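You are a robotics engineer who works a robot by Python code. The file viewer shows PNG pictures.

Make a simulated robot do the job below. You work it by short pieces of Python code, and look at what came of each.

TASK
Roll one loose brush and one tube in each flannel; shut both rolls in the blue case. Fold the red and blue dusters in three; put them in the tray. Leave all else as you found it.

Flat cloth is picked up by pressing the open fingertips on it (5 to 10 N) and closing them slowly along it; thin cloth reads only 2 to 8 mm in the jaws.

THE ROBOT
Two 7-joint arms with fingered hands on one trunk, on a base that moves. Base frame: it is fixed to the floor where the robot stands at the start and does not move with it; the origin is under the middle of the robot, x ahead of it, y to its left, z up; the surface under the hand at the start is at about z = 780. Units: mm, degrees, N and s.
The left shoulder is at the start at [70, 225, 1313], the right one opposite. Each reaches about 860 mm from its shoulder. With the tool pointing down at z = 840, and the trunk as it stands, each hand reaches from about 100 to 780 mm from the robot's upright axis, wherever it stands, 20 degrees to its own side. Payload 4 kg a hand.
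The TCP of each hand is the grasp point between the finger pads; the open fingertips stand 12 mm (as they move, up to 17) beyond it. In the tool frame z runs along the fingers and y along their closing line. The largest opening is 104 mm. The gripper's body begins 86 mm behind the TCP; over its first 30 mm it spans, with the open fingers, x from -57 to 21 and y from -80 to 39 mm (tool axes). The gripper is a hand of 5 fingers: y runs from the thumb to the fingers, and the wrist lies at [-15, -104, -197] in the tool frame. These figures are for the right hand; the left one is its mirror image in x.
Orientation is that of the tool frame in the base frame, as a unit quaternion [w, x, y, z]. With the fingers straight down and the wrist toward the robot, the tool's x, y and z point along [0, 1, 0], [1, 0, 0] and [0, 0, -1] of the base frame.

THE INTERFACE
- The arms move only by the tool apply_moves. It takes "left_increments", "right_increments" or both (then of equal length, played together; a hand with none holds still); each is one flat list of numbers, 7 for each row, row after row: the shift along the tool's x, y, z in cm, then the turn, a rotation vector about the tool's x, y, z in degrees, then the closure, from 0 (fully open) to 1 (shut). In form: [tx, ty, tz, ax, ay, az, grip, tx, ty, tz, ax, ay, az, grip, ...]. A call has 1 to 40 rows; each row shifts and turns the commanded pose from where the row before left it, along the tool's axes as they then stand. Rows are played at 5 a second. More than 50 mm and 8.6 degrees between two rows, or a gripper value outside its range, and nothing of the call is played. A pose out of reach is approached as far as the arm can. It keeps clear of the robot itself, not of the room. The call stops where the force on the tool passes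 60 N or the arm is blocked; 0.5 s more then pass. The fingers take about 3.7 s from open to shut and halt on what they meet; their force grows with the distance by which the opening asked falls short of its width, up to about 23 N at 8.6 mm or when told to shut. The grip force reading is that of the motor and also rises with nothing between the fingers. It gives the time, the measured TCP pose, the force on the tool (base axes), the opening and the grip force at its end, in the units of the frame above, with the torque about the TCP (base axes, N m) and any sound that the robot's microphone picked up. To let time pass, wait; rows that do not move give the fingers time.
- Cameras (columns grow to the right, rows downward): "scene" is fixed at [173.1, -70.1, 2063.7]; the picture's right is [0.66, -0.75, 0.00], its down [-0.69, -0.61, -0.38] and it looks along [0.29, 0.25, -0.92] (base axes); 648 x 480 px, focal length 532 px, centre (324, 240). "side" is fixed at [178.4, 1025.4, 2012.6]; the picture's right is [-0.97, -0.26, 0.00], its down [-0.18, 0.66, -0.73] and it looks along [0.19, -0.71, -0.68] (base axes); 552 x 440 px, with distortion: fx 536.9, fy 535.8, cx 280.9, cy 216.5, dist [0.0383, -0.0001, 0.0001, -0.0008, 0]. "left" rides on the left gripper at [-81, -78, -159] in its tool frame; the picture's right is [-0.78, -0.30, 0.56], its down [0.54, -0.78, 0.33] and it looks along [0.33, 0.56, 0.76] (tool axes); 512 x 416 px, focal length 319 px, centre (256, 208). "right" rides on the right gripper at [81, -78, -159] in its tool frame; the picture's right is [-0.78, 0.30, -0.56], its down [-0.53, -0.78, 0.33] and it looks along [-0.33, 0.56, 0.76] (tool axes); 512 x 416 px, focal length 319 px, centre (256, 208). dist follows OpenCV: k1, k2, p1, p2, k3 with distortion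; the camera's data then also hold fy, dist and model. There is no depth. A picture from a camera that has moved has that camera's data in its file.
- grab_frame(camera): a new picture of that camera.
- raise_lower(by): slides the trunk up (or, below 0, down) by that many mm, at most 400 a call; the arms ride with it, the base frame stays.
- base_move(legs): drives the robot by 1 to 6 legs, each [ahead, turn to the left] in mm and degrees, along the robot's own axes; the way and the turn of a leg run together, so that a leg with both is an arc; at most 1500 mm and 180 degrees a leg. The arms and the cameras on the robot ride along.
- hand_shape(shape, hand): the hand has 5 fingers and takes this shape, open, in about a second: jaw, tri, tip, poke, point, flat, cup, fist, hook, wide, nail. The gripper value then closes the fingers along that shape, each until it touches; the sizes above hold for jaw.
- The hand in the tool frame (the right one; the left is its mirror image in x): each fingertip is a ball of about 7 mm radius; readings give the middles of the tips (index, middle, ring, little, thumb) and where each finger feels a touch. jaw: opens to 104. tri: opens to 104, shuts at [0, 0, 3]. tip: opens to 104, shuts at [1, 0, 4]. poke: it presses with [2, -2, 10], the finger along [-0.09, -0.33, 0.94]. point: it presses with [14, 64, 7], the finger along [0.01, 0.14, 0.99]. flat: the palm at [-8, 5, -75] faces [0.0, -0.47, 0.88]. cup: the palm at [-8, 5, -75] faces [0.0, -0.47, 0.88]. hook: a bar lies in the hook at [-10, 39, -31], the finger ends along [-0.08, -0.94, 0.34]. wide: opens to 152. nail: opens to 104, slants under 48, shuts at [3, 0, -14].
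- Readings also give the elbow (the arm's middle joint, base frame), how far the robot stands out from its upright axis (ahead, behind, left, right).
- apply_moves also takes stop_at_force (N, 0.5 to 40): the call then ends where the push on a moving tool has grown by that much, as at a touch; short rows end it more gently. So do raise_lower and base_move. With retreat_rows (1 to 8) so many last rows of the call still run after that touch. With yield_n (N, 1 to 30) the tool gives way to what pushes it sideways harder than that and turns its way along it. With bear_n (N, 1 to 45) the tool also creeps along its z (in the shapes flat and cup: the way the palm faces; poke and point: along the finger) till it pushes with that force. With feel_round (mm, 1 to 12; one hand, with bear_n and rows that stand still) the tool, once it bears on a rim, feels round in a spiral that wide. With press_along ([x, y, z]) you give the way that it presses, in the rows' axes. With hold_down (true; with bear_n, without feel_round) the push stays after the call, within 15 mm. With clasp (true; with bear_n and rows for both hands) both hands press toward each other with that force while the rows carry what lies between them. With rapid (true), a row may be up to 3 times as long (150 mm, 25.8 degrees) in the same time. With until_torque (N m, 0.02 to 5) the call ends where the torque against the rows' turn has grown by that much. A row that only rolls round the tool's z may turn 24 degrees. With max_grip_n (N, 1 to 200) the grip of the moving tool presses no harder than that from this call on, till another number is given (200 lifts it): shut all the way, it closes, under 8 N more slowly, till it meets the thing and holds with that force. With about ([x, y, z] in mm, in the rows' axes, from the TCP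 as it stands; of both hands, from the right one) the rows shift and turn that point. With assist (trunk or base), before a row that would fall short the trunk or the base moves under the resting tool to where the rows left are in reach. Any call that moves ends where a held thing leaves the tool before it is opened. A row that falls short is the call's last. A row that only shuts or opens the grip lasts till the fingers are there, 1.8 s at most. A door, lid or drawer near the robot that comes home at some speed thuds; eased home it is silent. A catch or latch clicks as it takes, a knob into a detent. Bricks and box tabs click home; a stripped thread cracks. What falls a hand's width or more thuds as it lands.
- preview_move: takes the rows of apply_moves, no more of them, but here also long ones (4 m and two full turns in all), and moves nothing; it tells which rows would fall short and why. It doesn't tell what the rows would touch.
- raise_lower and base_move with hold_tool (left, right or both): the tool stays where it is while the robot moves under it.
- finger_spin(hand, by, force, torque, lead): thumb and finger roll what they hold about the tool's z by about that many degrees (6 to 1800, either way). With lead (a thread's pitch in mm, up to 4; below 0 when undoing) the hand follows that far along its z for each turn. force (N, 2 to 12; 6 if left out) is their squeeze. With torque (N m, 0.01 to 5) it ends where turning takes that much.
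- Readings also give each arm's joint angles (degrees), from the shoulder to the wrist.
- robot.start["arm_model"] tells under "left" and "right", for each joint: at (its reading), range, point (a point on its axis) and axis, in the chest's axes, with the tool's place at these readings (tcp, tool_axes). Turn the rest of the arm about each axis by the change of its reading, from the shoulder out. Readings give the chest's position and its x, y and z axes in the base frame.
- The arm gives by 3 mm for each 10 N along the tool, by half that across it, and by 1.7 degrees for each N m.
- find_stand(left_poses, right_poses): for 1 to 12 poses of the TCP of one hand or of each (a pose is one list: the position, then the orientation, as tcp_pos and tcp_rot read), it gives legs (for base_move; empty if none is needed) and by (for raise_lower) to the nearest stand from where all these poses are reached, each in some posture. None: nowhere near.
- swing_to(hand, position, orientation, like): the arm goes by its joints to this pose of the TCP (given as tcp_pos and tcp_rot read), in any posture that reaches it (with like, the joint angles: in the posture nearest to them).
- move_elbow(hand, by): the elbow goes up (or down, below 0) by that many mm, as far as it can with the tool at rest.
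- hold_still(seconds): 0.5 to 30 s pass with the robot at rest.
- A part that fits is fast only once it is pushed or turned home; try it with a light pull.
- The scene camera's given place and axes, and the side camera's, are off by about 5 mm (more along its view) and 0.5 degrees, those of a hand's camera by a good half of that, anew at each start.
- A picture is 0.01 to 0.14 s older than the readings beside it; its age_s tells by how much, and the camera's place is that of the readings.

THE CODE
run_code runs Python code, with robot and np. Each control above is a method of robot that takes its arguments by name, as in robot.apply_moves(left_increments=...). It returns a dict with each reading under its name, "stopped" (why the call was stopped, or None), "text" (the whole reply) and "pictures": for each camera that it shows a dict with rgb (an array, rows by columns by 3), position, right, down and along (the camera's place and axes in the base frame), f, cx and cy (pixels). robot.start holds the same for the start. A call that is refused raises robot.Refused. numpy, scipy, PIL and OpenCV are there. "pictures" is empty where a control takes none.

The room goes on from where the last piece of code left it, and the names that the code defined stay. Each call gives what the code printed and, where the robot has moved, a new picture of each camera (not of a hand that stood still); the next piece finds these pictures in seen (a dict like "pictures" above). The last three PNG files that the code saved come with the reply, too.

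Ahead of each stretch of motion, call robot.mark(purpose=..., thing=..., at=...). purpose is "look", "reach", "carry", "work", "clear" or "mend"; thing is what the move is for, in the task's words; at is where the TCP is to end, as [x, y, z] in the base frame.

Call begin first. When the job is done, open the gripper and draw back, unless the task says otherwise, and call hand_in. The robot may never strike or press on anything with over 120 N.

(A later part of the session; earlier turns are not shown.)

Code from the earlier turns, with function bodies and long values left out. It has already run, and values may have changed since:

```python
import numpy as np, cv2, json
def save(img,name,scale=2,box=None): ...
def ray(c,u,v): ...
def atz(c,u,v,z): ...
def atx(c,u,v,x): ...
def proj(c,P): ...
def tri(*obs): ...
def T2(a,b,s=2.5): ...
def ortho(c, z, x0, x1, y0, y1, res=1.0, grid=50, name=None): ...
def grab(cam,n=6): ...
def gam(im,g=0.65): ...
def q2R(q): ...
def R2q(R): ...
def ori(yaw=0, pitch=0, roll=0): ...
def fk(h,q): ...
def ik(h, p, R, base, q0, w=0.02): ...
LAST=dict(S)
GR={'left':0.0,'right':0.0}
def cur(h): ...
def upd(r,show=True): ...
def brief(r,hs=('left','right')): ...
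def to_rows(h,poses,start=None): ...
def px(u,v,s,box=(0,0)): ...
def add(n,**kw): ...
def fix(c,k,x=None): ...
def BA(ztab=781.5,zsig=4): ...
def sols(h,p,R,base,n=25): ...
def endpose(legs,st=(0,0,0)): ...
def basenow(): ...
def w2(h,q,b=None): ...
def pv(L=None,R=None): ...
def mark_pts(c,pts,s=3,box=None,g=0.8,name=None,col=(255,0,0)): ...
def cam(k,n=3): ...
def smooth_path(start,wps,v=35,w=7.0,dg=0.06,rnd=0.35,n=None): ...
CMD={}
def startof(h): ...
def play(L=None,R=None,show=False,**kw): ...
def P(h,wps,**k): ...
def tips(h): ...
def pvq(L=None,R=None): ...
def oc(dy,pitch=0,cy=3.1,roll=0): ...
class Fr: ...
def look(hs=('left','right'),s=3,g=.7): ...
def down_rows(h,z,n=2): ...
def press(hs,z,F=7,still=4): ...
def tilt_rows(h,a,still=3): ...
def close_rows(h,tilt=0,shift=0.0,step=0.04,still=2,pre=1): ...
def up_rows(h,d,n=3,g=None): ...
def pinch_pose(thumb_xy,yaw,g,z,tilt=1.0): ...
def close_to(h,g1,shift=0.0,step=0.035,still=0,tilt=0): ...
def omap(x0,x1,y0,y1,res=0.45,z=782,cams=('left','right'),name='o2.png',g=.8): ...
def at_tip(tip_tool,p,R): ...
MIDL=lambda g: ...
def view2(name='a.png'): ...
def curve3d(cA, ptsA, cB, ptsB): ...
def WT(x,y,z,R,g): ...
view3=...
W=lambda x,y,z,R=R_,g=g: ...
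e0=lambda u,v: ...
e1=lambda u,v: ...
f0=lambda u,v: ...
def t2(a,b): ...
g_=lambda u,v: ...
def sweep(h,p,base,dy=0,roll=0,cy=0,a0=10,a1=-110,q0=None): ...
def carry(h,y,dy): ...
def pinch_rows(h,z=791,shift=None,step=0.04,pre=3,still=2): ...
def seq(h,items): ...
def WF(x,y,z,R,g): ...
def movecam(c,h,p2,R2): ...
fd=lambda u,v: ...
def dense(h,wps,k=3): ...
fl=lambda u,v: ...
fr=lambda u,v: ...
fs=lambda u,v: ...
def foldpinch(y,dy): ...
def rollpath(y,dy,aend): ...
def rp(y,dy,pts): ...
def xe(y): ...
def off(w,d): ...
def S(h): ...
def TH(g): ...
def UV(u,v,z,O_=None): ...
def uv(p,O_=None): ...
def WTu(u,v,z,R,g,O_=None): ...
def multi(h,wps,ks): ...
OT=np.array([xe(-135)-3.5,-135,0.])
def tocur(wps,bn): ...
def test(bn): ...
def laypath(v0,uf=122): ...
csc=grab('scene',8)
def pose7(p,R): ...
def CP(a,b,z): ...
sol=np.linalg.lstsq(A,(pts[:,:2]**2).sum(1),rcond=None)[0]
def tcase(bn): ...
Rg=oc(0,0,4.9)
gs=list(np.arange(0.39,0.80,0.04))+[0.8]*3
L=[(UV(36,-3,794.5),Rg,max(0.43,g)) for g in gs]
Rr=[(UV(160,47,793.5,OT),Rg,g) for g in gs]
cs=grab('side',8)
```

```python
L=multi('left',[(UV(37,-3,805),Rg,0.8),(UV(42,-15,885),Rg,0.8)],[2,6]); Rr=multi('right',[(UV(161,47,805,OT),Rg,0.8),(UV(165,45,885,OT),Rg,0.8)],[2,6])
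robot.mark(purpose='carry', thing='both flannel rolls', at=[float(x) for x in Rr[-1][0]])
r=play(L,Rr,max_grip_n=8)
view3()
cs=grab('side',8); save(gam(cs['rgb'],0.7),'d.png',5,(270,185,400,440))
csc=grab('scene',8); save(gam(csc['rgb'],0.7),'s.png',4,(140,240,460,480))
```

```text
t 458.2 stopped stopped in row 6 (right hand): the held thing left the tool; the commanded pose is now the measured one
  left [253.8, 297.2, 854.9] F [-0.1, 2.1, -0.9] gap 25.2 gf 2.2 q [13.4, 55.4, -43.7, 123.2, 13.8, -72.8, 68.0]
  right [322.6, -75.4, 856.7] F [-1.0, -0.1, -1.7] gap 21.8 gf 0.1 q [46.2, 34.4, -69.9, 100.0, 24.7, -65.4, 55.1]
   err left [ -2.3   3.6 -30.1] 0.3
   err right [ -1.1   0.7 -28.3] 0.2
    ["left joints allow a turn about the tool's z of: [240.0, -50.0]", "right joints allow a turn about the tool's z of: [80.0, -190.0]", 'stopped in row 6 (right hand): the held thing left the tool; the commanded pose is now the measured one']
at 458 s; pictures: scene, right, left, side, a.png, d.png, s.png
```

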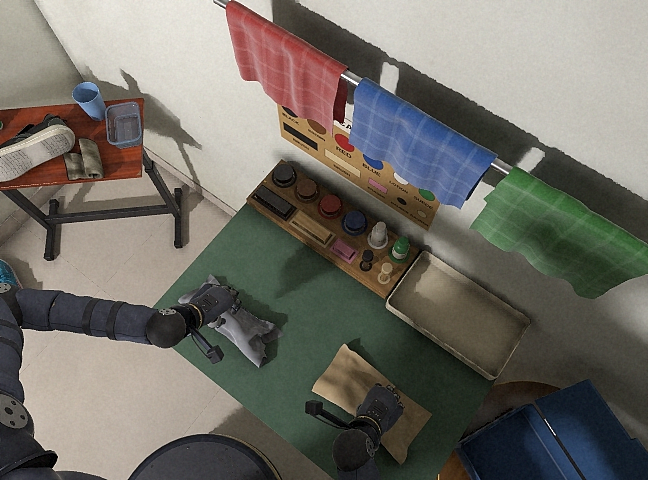

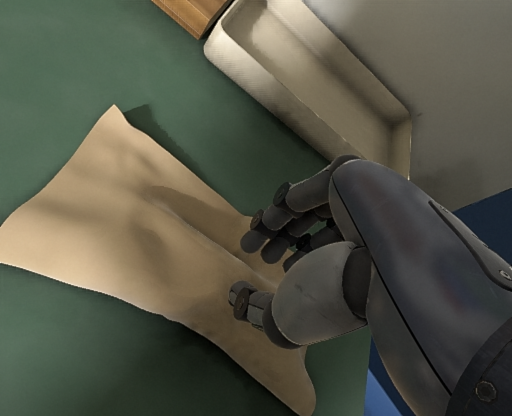

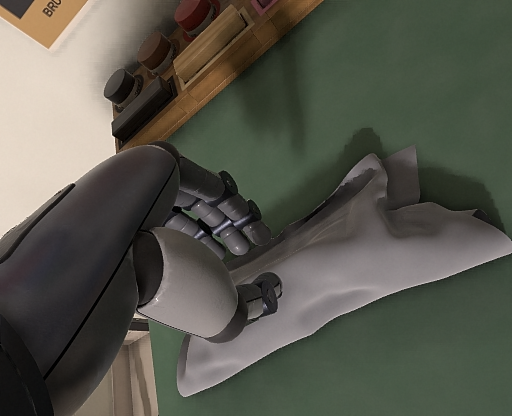

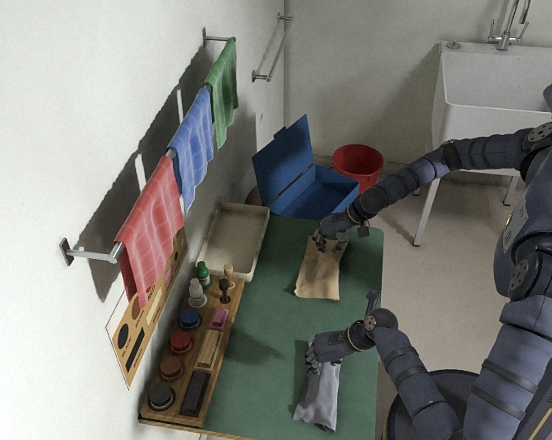

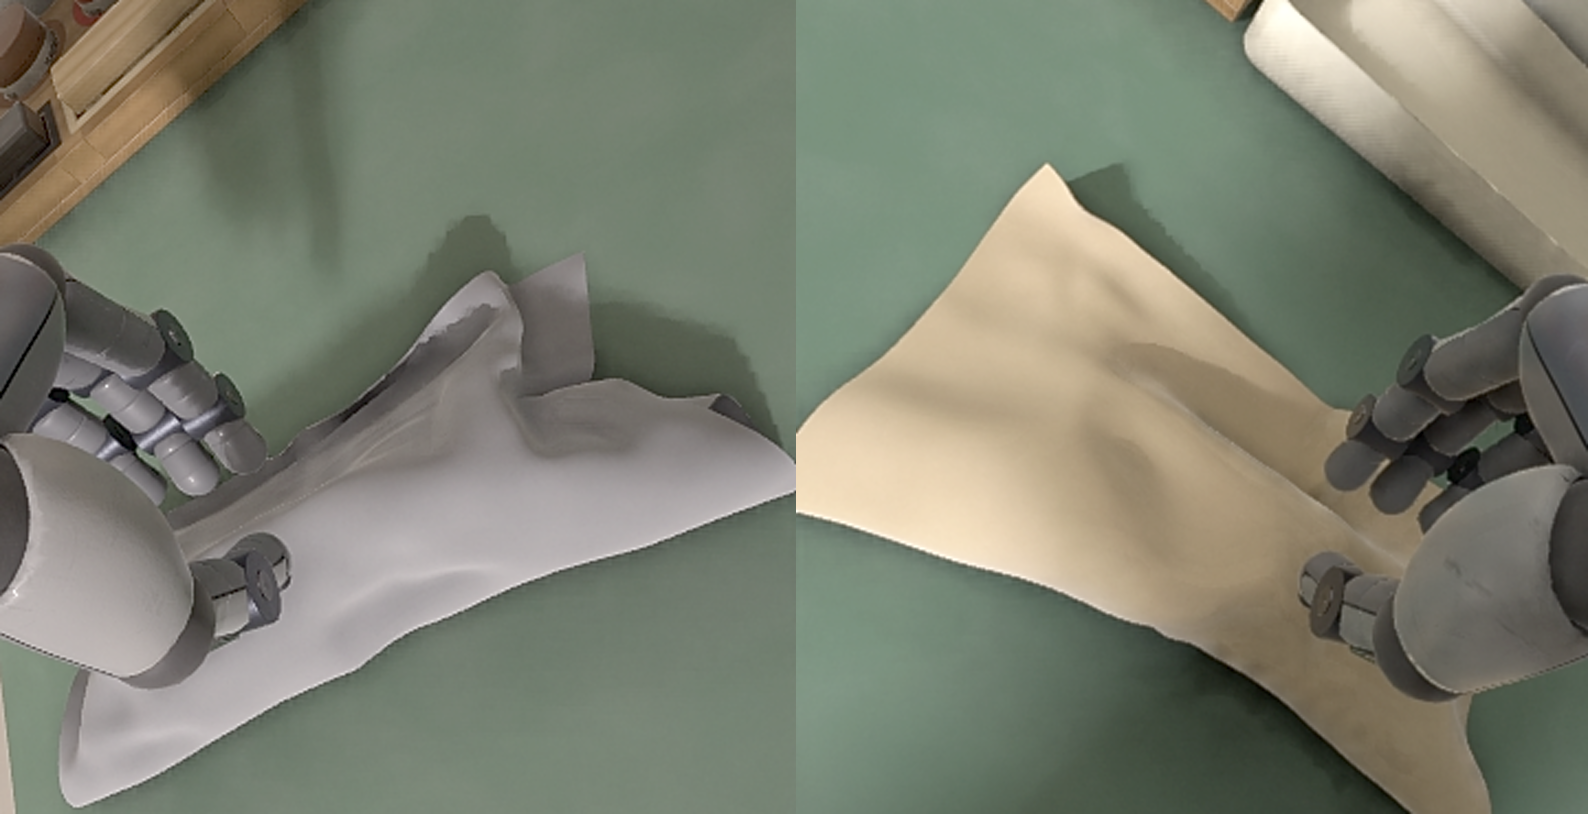

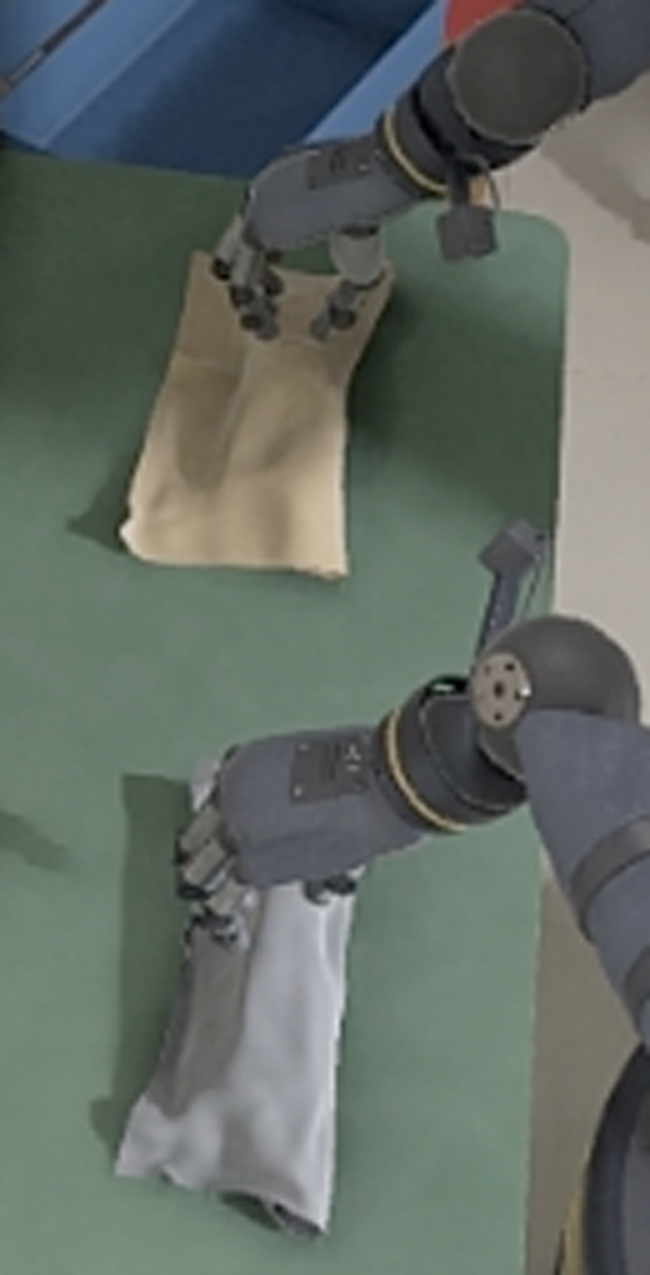

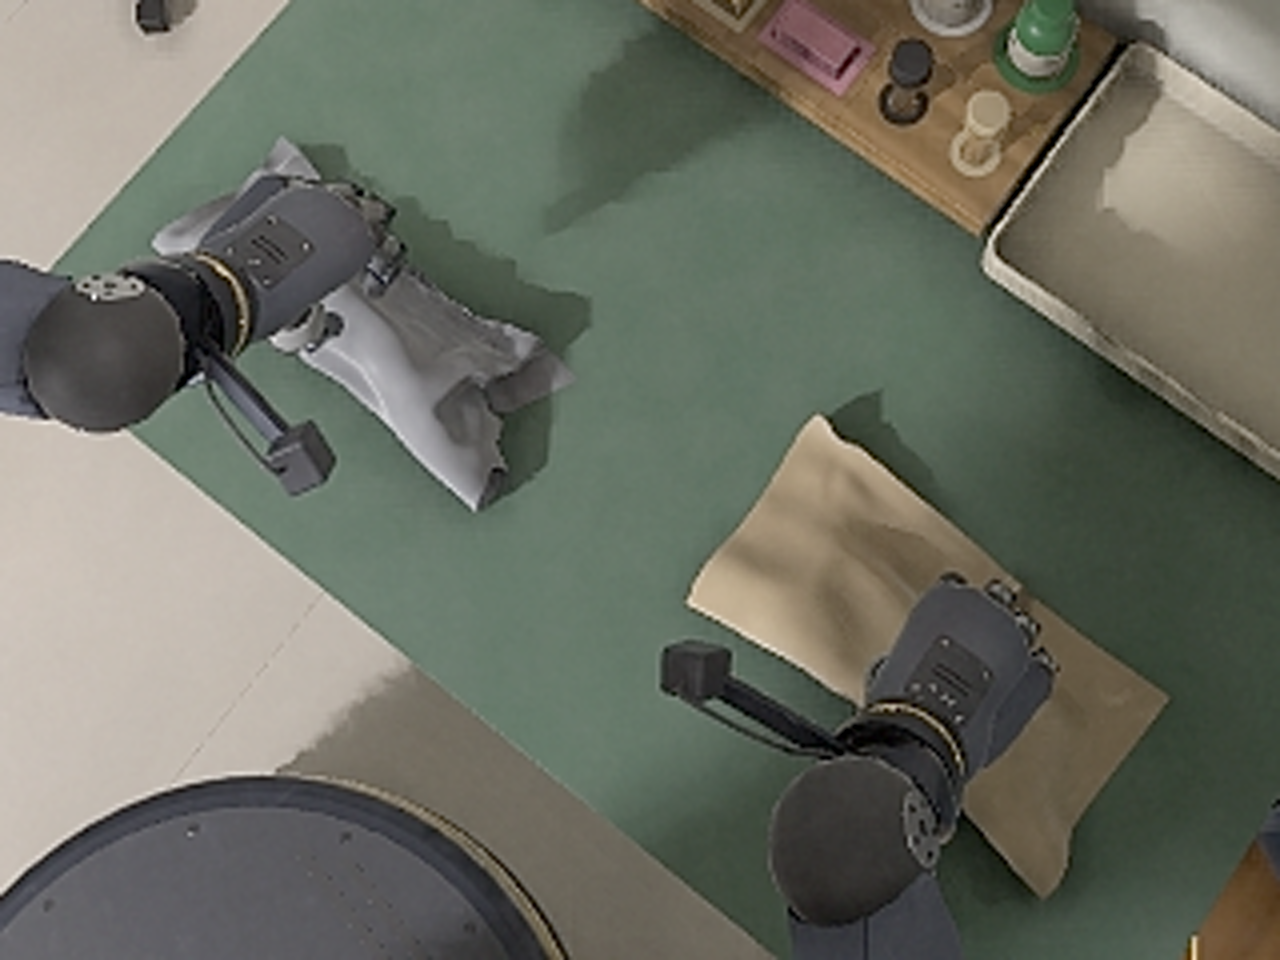

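```python
CMD.clear()
cr=grab('right',8); cl=grab('left',8); csc=grab('scene',10); cs=grab('side',10)
import cv2
def enh(a,clip=3):
    g=cv2.cvtColor(np.uint8(np.clip(a,0,255)),cv2.COLOR_RGB2GRAY); g=cv2.createCLAHE(clip,(4,4)).apply(g); return np.dstack([g]*3)
save(enh(cr['rgb']),'r.png',3,(0,80,380,416))
save(enh(cl['rgb']),'l.png',3,(140,120,512,416))
save(enh(cs['rgb'],4),'d.png',10,(280,225,365,310))
print(LAST['text'][-600:])
```

```text
2, -15.0, 1.7]]
right_joint angles: [46.2, 34.4, -69.9, 100.0, 24.7, -65.4, 55.1]
right_elbow: [21.0, -339.0, 1071.0]
left joints allow a turn about the tool's z of: [240.0, -50.0]
right joints allow a turn about the tool's z of: [80.0, -190.0]
trunk travel left (down, up): [-757.0, 183.0]
robot x, y, heading: [-213.3, 88.6, -6.3]
stands out: [610.0, 270.0, 570.0, 470.0]
chest position: [-213.0, 84.9, 1262.0]
chest axes: [[0.9941, -0.1082, -0.0001], [0.1082, 0.9941, 0.0], [0.0001, 0.0, 1.0]]
stopped in row 6 (right hand): the held thing left the tool; the commanded pose is now the measured one
at 458 s; pictures: r.png, l.png, d.png
```

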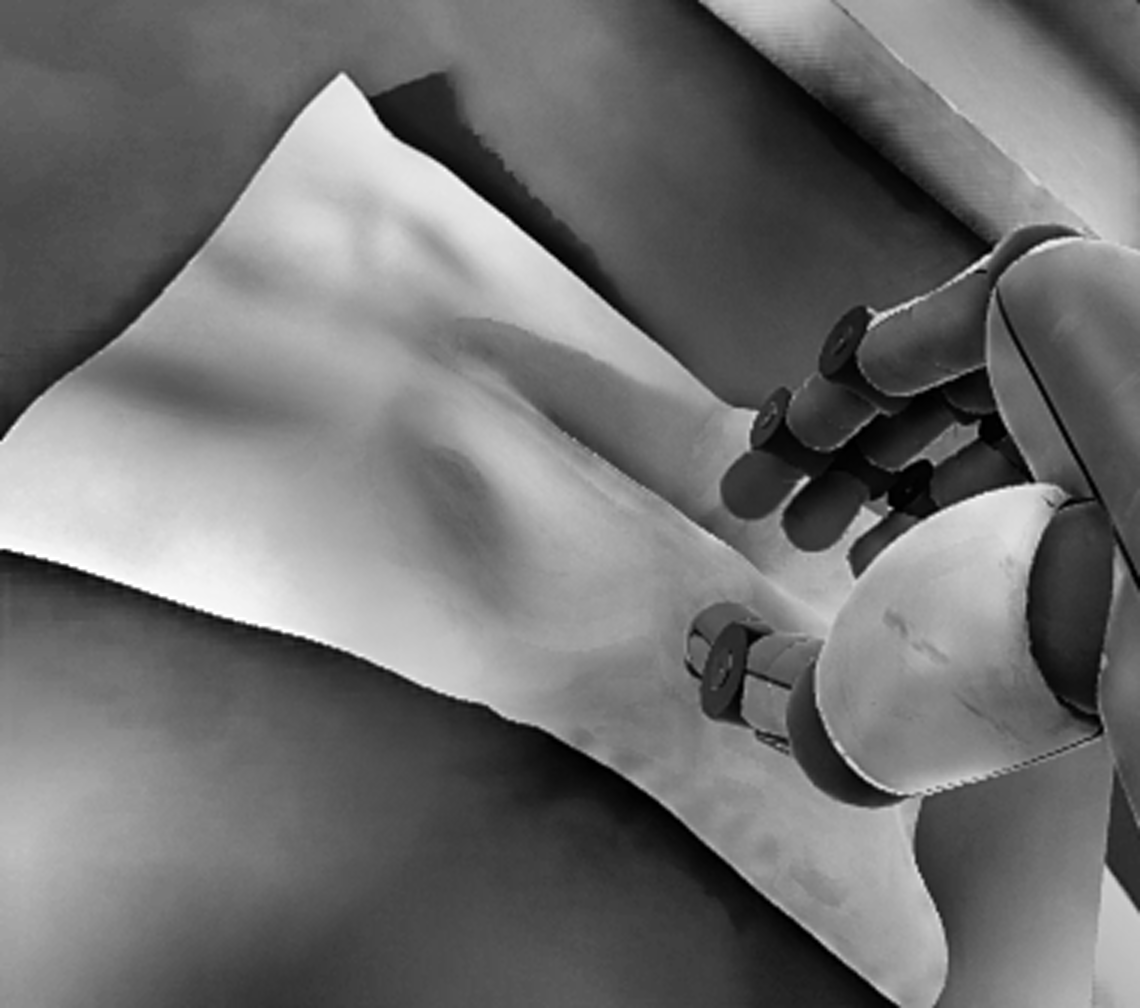

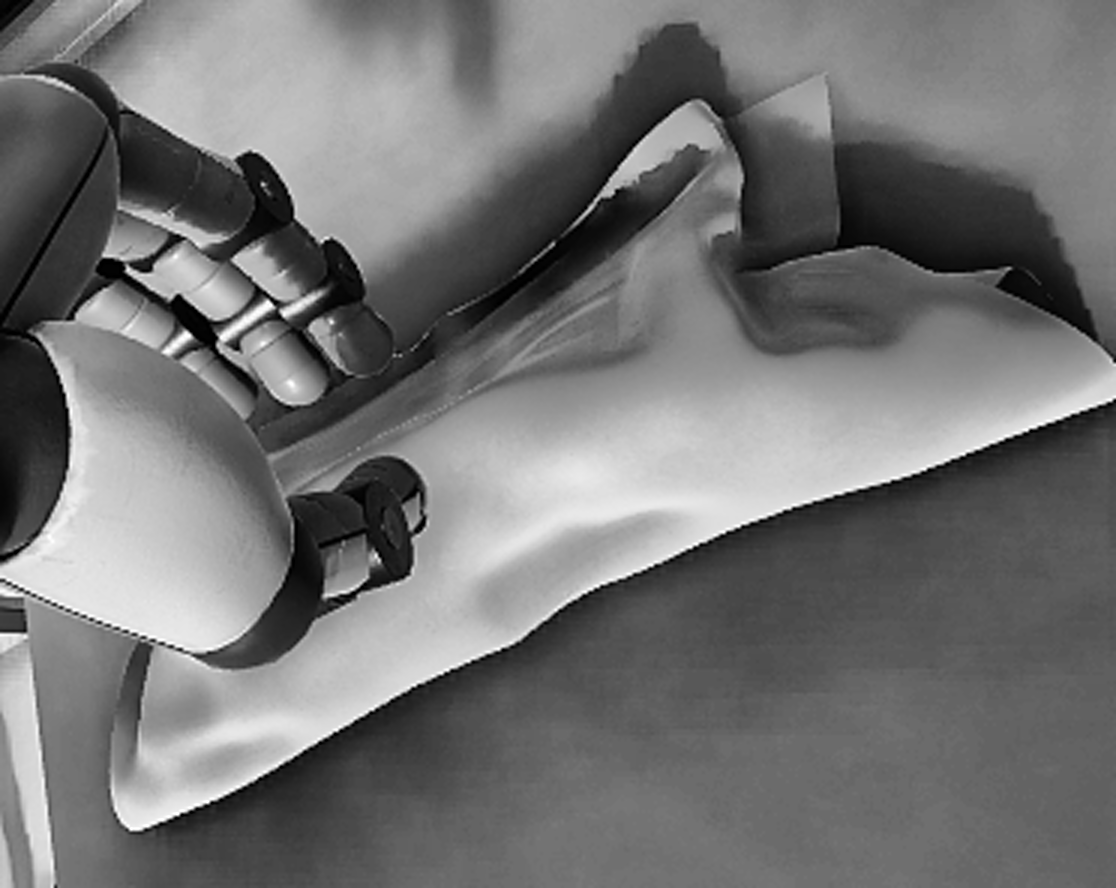

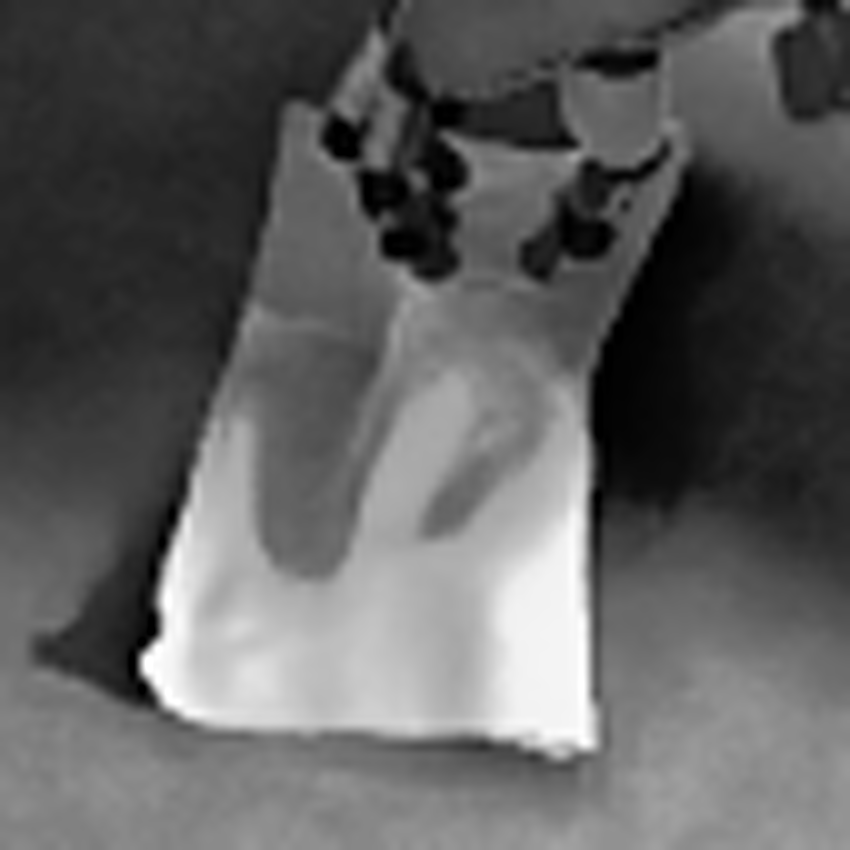

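```python
for nm,(u,v) in dict(nearLend=(135,830),nearM=(520,640),nearR=(900,478),nearRend=(1116,400),farRc=(826,72),farRr=(700,100),farM=(440,320),endR=(870,248),itemR=(650,345)).items():
    print(nm,uv(atz(cl,140+u/3,120+v/3,786)),uv(atz(cl,140+u/3,120+v/3,803)))
print([uv(atz(cs,270+u/5,185+v/5,786)).tolist() for u,v in [(117,1172),(325,1235),(335,1100),(170,1060)]])
def two(a,z,p,hs=90,dy=15,b0=0,g=1):
    return (CP(a,b0+hs,z),oc(-dy,p,-19),g),(CP(a,b0-hs,z),oc(dy,p,-19),g)
def t2(bn):
    print('==',bn,'dist stool',round(np.hypot(bn[0]-sol[0],bn[1]-sol[1])))
    seqs=[two(90,860,5),two(140,720,12),two(150,660,15),two(90,860,5),((UV(160,145,860,OT),oc(-10,5,4.9),0.2),(UV(160,-52,860,OT),oc(10,5,4.9),0.2)),((UV(160,145,792,OT),oc(-10,5,4.9),0.2),(UV(160,-52,792,OT),oc(10,5,4.9),0.2)),((UV(160,145,890,OT),oc(-10,5,4.9),0.2),(UV(160,-52,890,OT),oc(10,5,4.9),0.2)),two(40,860,0),two(40,705,-5),two(80,660,-5)]
    ks=[8,3,2,3,5,2,2,5,3,2]
    pvq(multi('left',tocur([q[0] for q in seqs],bn),ks),multi('right',tocur([q[1] for q in seqs],bn),ks))
for bn in [(-40,-150,-38,1110),(-40,-220,-25,1110),(-50,-260,-15,1110),(-40,-220,-25,1060),(-50,-260,-15,1160),(-60,-300,-10,1110)]: t2(bn)
```

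```text
nearLend [  6. 133. 786.] [  3. 116. 803.]
nearM [  7.   2. 786.] [  4.  -5. 803.]
nearR [  4. -90. 786.] [  1. -90. 803.]
nearRend [  -0. -129.  786.] [  -3. -126.  803.]
farRc [  94. -128.  786.] [  84. -125.  803.]
farRr [ 107. -102.  786.] [  96. -101.  803.]
farM [ 93. -12. 786.] [ 83. -18. 803.]
endR [  49. -112.  786.] [  43. -110.  803.]
itemR [ 55. -59. 786.] [ 48. -62. 803.]
[[104.0, 115.0, 786.0], [4.0, 128.0, 786.0], [5.0, 60.0, 786.0], [87.0, 54.0, 786.0]]
== (-40, -150, -38, 1110) dist stool 617
PREVIEW 35 left hand would fall short: row 18, 19, 20, 21, 22, 23, 24, 25, 26, 27, 28, 29 (row 18: joint 4 at its end (1 is at the shoulder); short by 29.0 mm and 2.0 degrees; another posture of the arm reaches the last pose; with assist the robot looks for a place from which the rows are in reach)
right hand would fall short: row 25, 26 (row 25: the arm would meet the other arm; short by 31.0 mm and 0.0 degrees; another posture of the arm reaches the last pose; with assist the robot looks for a place from which the rows are in reach)
== (-40, -220, -25, 1110) dist stool 583
PREVIEW 35 left hand would fall short: row 18, 19, 20, 21, 22, 23, 24, 25, 26, 27, 28, 29 (row 18: joint 4 at its end (1 is at the shoulder); short by 21.0 mm and 1.0 degrees; another posture of the arm reaches the last pose; with assist the robot looks for a place from which the rows are in reach)
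right hand would fall short: row 25, 26 (row 25: the arm would meet the other arm; short by 29.0 mm and 0.0 degrees; another posture of the arm reaches the last pose; with assist the robot looks for a place from which the rows are in reach)
== (-50, -260, -15, 1110) dist stool 575
PREVIEW 35 left hand would fall short: row 19, 20, 21, 22, 23, 24, 25, 26, 27, 28 (row 19: joint 4 at its end (1 is at the shoulder); short by 68.0 mm and 5.0 degrees; another posture of the arm reaches the last pose; with assist the robot looks for a place from which the rows are in reach)
right hand would fall short: row 25 (row 25: the arm would meet the other arm; short by 12.0 mm and 0.0 degrees; another posture of the arm reaches the last pose; with assist the robot looks for a place from which the rows are in reach)
== (-40, -220, -25, 1060) dist stool 583
PREVIEW 35 left hand would fall short: row 18, 19, 20, 21, 22, 23, 24, 25, 26, 27, 28, 29 (row 18: joint 4 at its end (1 is at the shoulder); short by 31.0 mm and 2.0 degrees; another posture of the arm reaches the last pose; with assist the robot looks for a place from which the rows are in reach)
right hand would fall short: row 25, 26 (row 25: the arm would meet the other arm; short by 25.0 mm and 0.0 degrees; another posture of the arm reaches the last pose; with assist the robot looks for a place from which the rows are in reach)
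== (-50, -260, -15, 1160) dist stool 575
PREVIEW 35 left hand would fall short: row 19, 20, 21, 22, 23, 24, 25, 26, 27, 28 (row 19: joint 4 at its end (1 is at the shoulder); short by 38.0 mm and 3.0 degrees; another posture of the arm reaches the last pose; with assist the robot looks for a place from which the rows are in reach)
== (-60, -300, -10, 1110) dist stool 571
PREVIEW 35 left hand would fall short: row 19, 20, 21, 22, 23, 24, 25, 26, 27, 28 (row 19: joint 4 at its end (1 is at the shoulder); short by 37.0 mm and 2.0 degrees; another posture of the arm reaches the last pose; with assist the robot looks for a place from which the rows are in reach)
at 458 s; pictures: scene, side
```

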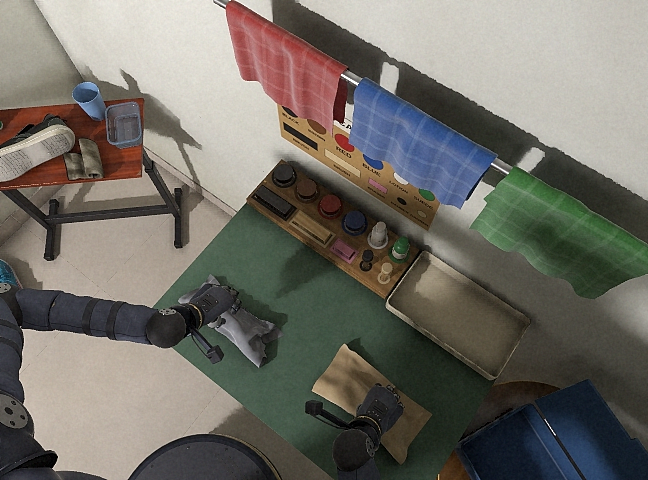

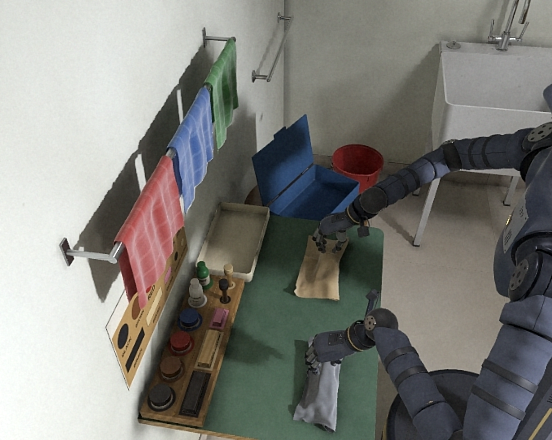

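```python
def t3(bn):
    print('==',bn,'dist stool',round(np.hypot(bn[0]-sol[0],bn[1]-sol[1])))
    seqs=[two(90,860,5),((UV(160,145,860,OT),oc(-10,5,4.9),0.2),(UV(160,-52,860,OT),oc(10,5,4.9),0.2)),((UV(160,145,792,OT),oc(-10,5,4.9),0.2),(UV(160,-52,792,OT),oc(10,5,4.9),0.2)),((UV(160,145,890,OT),oc(-10,5,4.9),0.2),(UV(160,-52,890,OT),oc(10,5,4.9),0.2)),two(40,890,0),two(40,800,0)]
    ks=[8,6,2,2,6,2]
    pvq(multi('left',tocur([q[0] for q in seqs],bn),ks),multi('right',tocur([q[1] for q in seqs],bn),ks))
    for zt in (1160,1110):
        seqs=[two(90,860-(bn[3]-zt),5),two(140,720,12),two(150,660,15),two(40,705,-5),two(80,660,-5)]; ks=[10,3,2,3,2]
        b2=(*bn[:3],zt)
        pvq(multi('left',tocur([q[0] for q in seqs],b2),ks),multi('right',tocur([q[1] for q in seqs],b2),ks))
for bn in [(-50,-260,-15,1262),(-80,-260,-18,1262),(-70,-200,-25,1262)]: t3(bn)
wl=[(UV(41,94,850),oc(-10,5,4.9),0.1),(UV(41,94,790),oc(-10,5,4.9),0.1),(UV(41,94,890),oc(-10,5,4.9),1)]
wr=[(UV(41,-104,850),oc(10,5,4.9),0.1),(UV(41,-104,790),oc(10,5,4.9),0.1),(UV(41,-104,890),oc(10,5,4.9),1)]
pvq(multi('left',wl,[8,2,3]),multi('right',wr,[8,2,3]))
```

```text
== (-50, -260, -15, 1262) dist stool 575
PREVIEW 26 left hand would fall short: row 19 (row 19: joint 4 at its end (1 is at the shoulder); short by 23.0 mm and 2.0 degrees; another posture of the arm reaches the last pose; with assist the robot looks for a place from which the rows are in reach)
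PREVIEW 20 every row is in reach
PREVIEW 20 every row is in reach
== (-80, -260, -18, 1262) dist stool 603
PREVIEW 26 every row is in reach
PREVIEW 20 every row is in reach
PREVIEW 20 every row is in reach
== (-70, -200, -25, 1262) dist stool 619
PREVIEW 26 left hand would fall short: row 18, 19, 20, 21 (row 18: joint 4 at its end (1 is at the shoulder); short by 18.0 mm and 0.0 degrees; another posture of the arm reaches the last pose; with assist the robot looks for a place from which the rows are in reach)
PREVIEW 20 every row is in reach
PREVIEW 20 every row is in reach
PREVIEW 13 every row is in reach
at 458 s; pictures: scene, side
```

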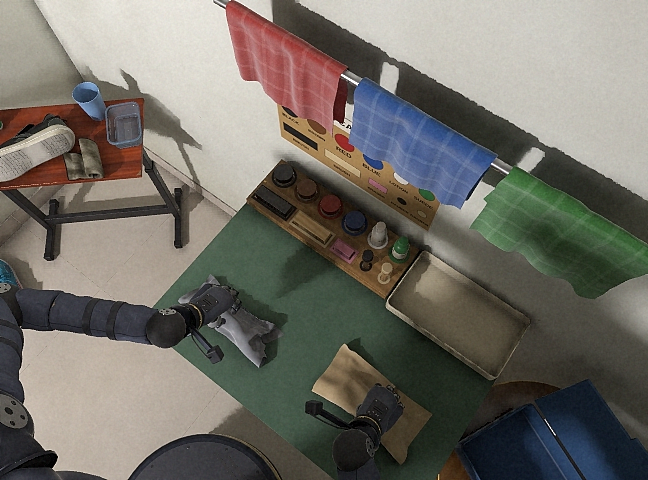

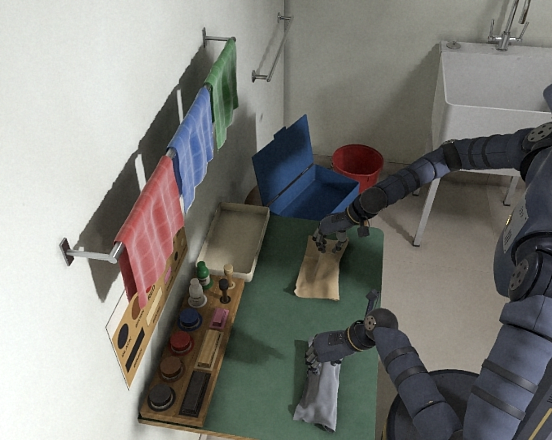

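```python
GR['left']=0.78; GR['right']=0.8
RLe=oc(-8,4,4.9); RRe=oc(8,4,4.9)
wl=[(UV(44,98,850),RLe,0.2),(UV(44,98,825),RLe,0.05)]
wr=[(UV(60,-160,870),oc(8,4,4.9),0.35),(UV(45,-104,850),RRe,0.15),(UV(44,-104,825),RRe,0.05)]
L=multi('left',wl,[10,5]); Rr=multi('right',wr,[8,3,4])
if pvq(L,Rr):
    robot.mark(purpose='mend', thing='grey flannel roll', at=[float(x) for x in UV(44,-104,795)])
    r=play(L,Rr,max_grip_n=200)
    view3()
    print([uv(t).tolist() for t in tips('left')]); print([uv(t).tolist() for t in tips('right')])
    csc=grab('scene',8); save(gam(csc['rgb'],0.7),'s.png',5,(150,250,450,480))
```

```text
PREVIEW 15 every row is in reach
t 461.7 stopped None
  left [248.2, 406.8, 825.1] F [0.6, 1.5, 0.6] gap 98.9 gf 0.0 q [-0.2, 74.4, -39.6, 116.2, 11.4, -41.3, 70.7]
  right [265.6, 205.6, 825.4] F [-1.0, -0.7, 2.6] gap 96.3 gf 0.1 q [46.8, -3.4, -87.1, 81.3, 8.0, -73.3, 71.5]
   err left [-0.3  0.4  0.1] 0.4
   err right [-0.1  0.5  0.4] 0.2
    ["left joints allow a turn about the tool's z of: [20.0, -130.0]", "right joints allow a turn about the tool's z of: [30.0, -120.0]"]
[[97.0, 85.0, 825.0], [101.0, 102.0, 825.0], [105.0, 118.0, 828.0], [103.0, 133.0, 848.0], [-13.0, 106.0, 820.0]]
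[[100.0, -90.0, 826.0], [101.0, -108.0, 825.0], [104.0, -124.0, 829.0], [103.0, -139.0, 848.0], [-12.0, -111.0, 820.0]]
at 462 s; pictures: scene, right, left, side, a.png, s.png
```

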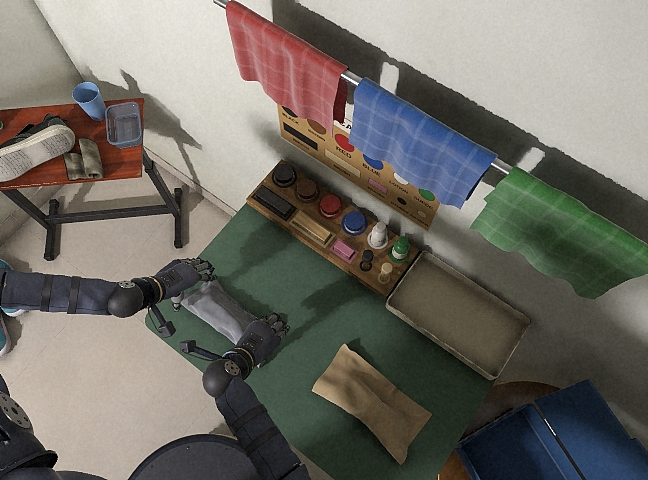

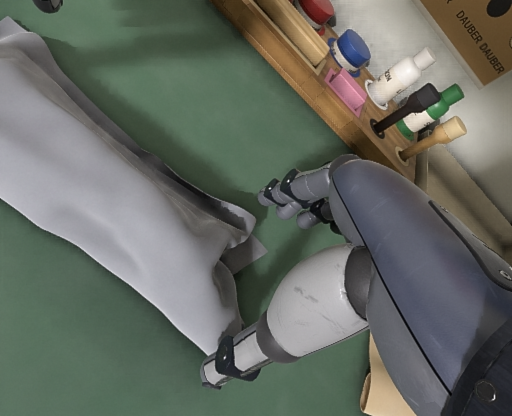

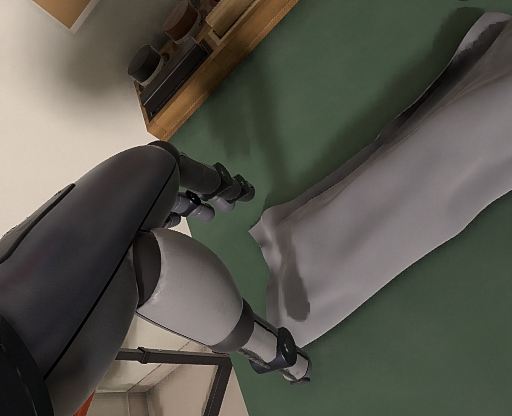

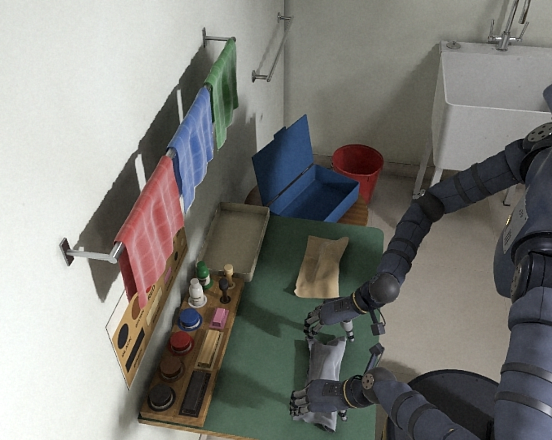

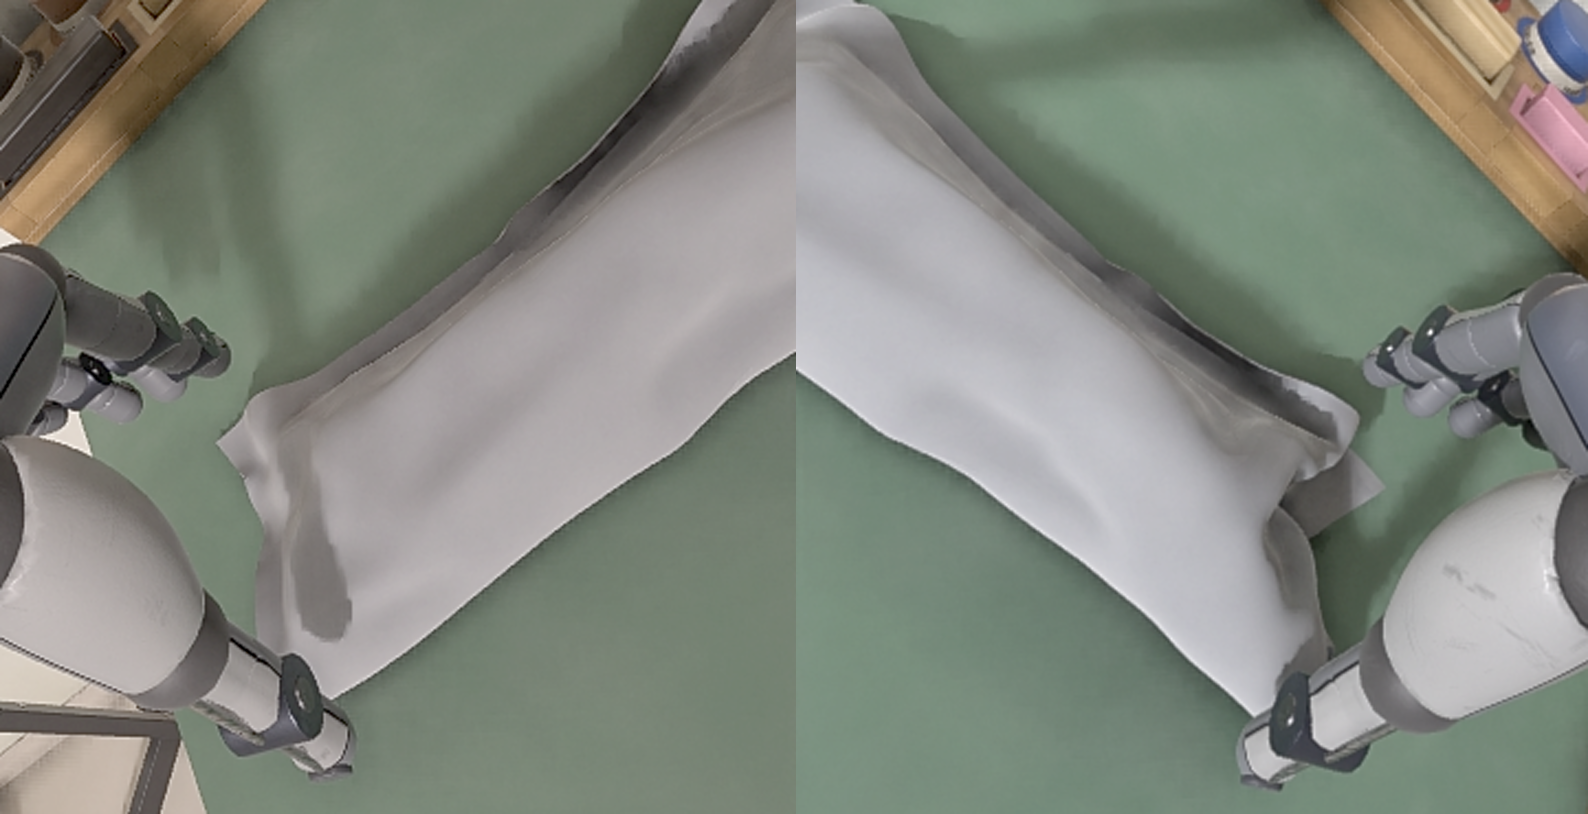

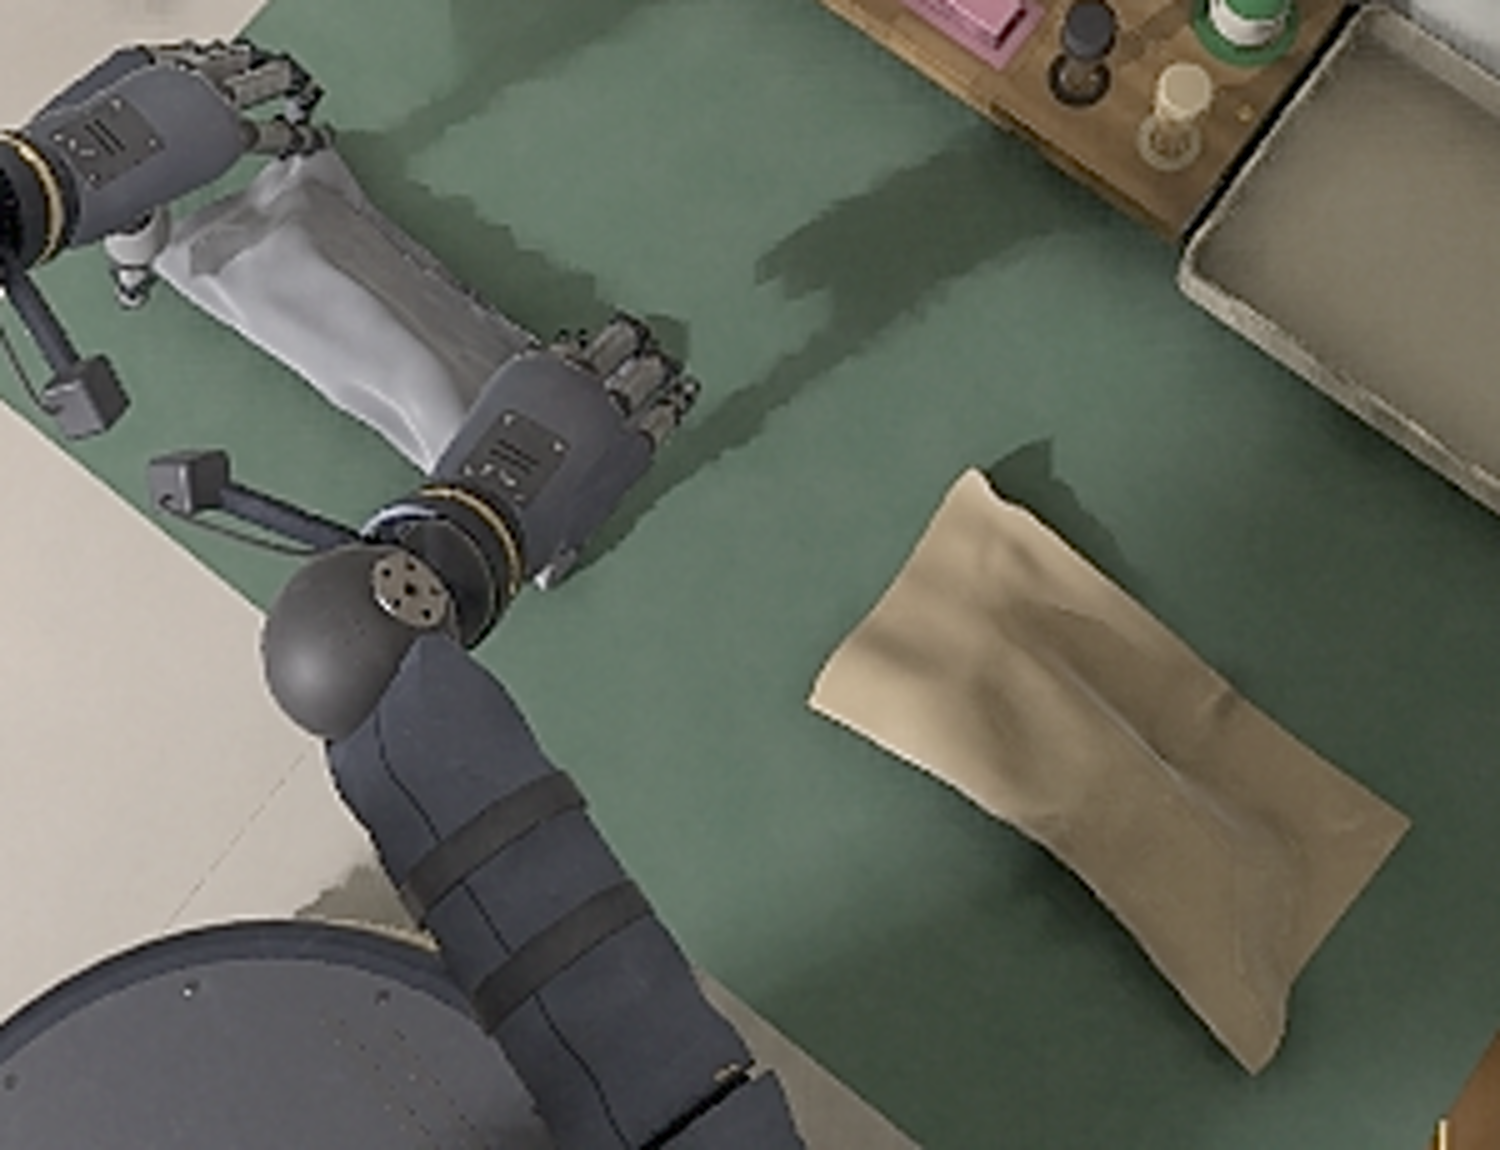

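```python
cr=grab('right'); cl=grab('left')
print('R end',[uv(atz(cr,u,v,792)).tolist() for u,v in [(220,265),(236,300),(240,322),(267,252),(255,222)]],'items end R',uv(atz(cr,180,240,803)))
print('L end',[uv(atz(cl,u,v,790)).tolist() for u,v in [(250,230),(268,270),(267,320)]],'items end L',uv(atz(cl,325,262,803)))
RLe=oc(-11,2,4.9); RRe=oc(11,2,4.9)
pl_=UV(44,94,796); pr_=UV(44,-94,796)
L=multi('left',[(pl_,RLe,0.05)],[3]); Rr=multi('right',[(pr_,RRe,0.05)],[3])
if pvq(L,Rr):
    r=play(L,Rr)
    L=[(pl_,RLe,0.05)]*4; Rr=[(pr_,RRe,0.05)]*4
    r=play(L,Rr,bear_n=4)
    print([uv(t).tolist() for t in tips('left')]); print([uv(t).tolist() for t in tips('right')])
    view3()
```

```text
R end [[51.0, -97.0, 792.0], [37.0, -119.0, 792.0], [26.0, -128.0, 792.0], [85.0, -126.0, 792.0], [100.0, -105.0, 792.0]] items end R [ 41. -63. 803.]
L end [[99.0, 110.0, 790.0], [60.0, 111.0, 790.0], [30.0, 128.0, 790.0]] items end L [ 32.  70. 803.]
PREVIEW 3 every row is in reach
t 462.6 stopped None
  left [249.5, 402.8, 795.6] F [0.2, 1.1, 0.3] gap 98.6 gf 0.0 q [2.1, 70.6, -42.4, 110.9, 14.0, -37.9, 64.4]
  right [265.0, 215.2, 796.4] F [-1.8, -1.9, 2.5] gap 96.3 gf 0.0 q [45.6, -5.2, -87.9, 75.0, 9.3, -67.4, 68.6]
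   err left [ 0.7  0.4 -0.4] 0.3
   err right [0.1 0.1 0.4] 0.2
    ["left joints allow a turn about the tool's z of: [20.0, -100.0]", "right joints allow a turn about the tool's z of: [20.0, -60.0]"]
t 463.9 stopped None
  left [249.2, 402.2, 789.7] F [1.1, 1.7, 2.2] gap 98.6 gf 0.0 q [1.9, 69.7, -42.5, 110.0, 13.4, -37.5, 64.3]
  right [264.8, 215.2, 795.5] F [-0.3, -0.4, 2.5] gap 96.3 gf 0.1 q [45.5, -5.3, -87.9, 74.8, 9.2, -67.2, 68.7]
   err left [ 0.4 -0.2 -6.3] 0.3
   err right [-0.1  0.1 -0.5] 0.2
    ['left_mean force: [0.77, 1.53, 0.7]', 'left_touch: [-, -, -, -, [0.1, -57.7, 9.0]]', 'right_mean force: [-0.57, -0.56, 2.42]', "left joints allow a turn about the tool's z of: [20.0, -170.0]", "right joints allow a turn about the tool's z of: [20.0, -60.0]"]
[[96.0, 78.0, 788.0], [101.0, 94.0, 788.0], [106.0, 110.0, 790.0], [106.0, 126.0, 810.0], [-12.0, 105.0, 786.0]]
[[99.0, -77.0, 794.0], [101.0, -95.0, 793.0], [105.0, -111.0, 798.0], [106.0, -126.0, 816.0], [-12.0, -105.0, 792.0]]
at 464 s; pictures: scene, right, left, side, a.png
```

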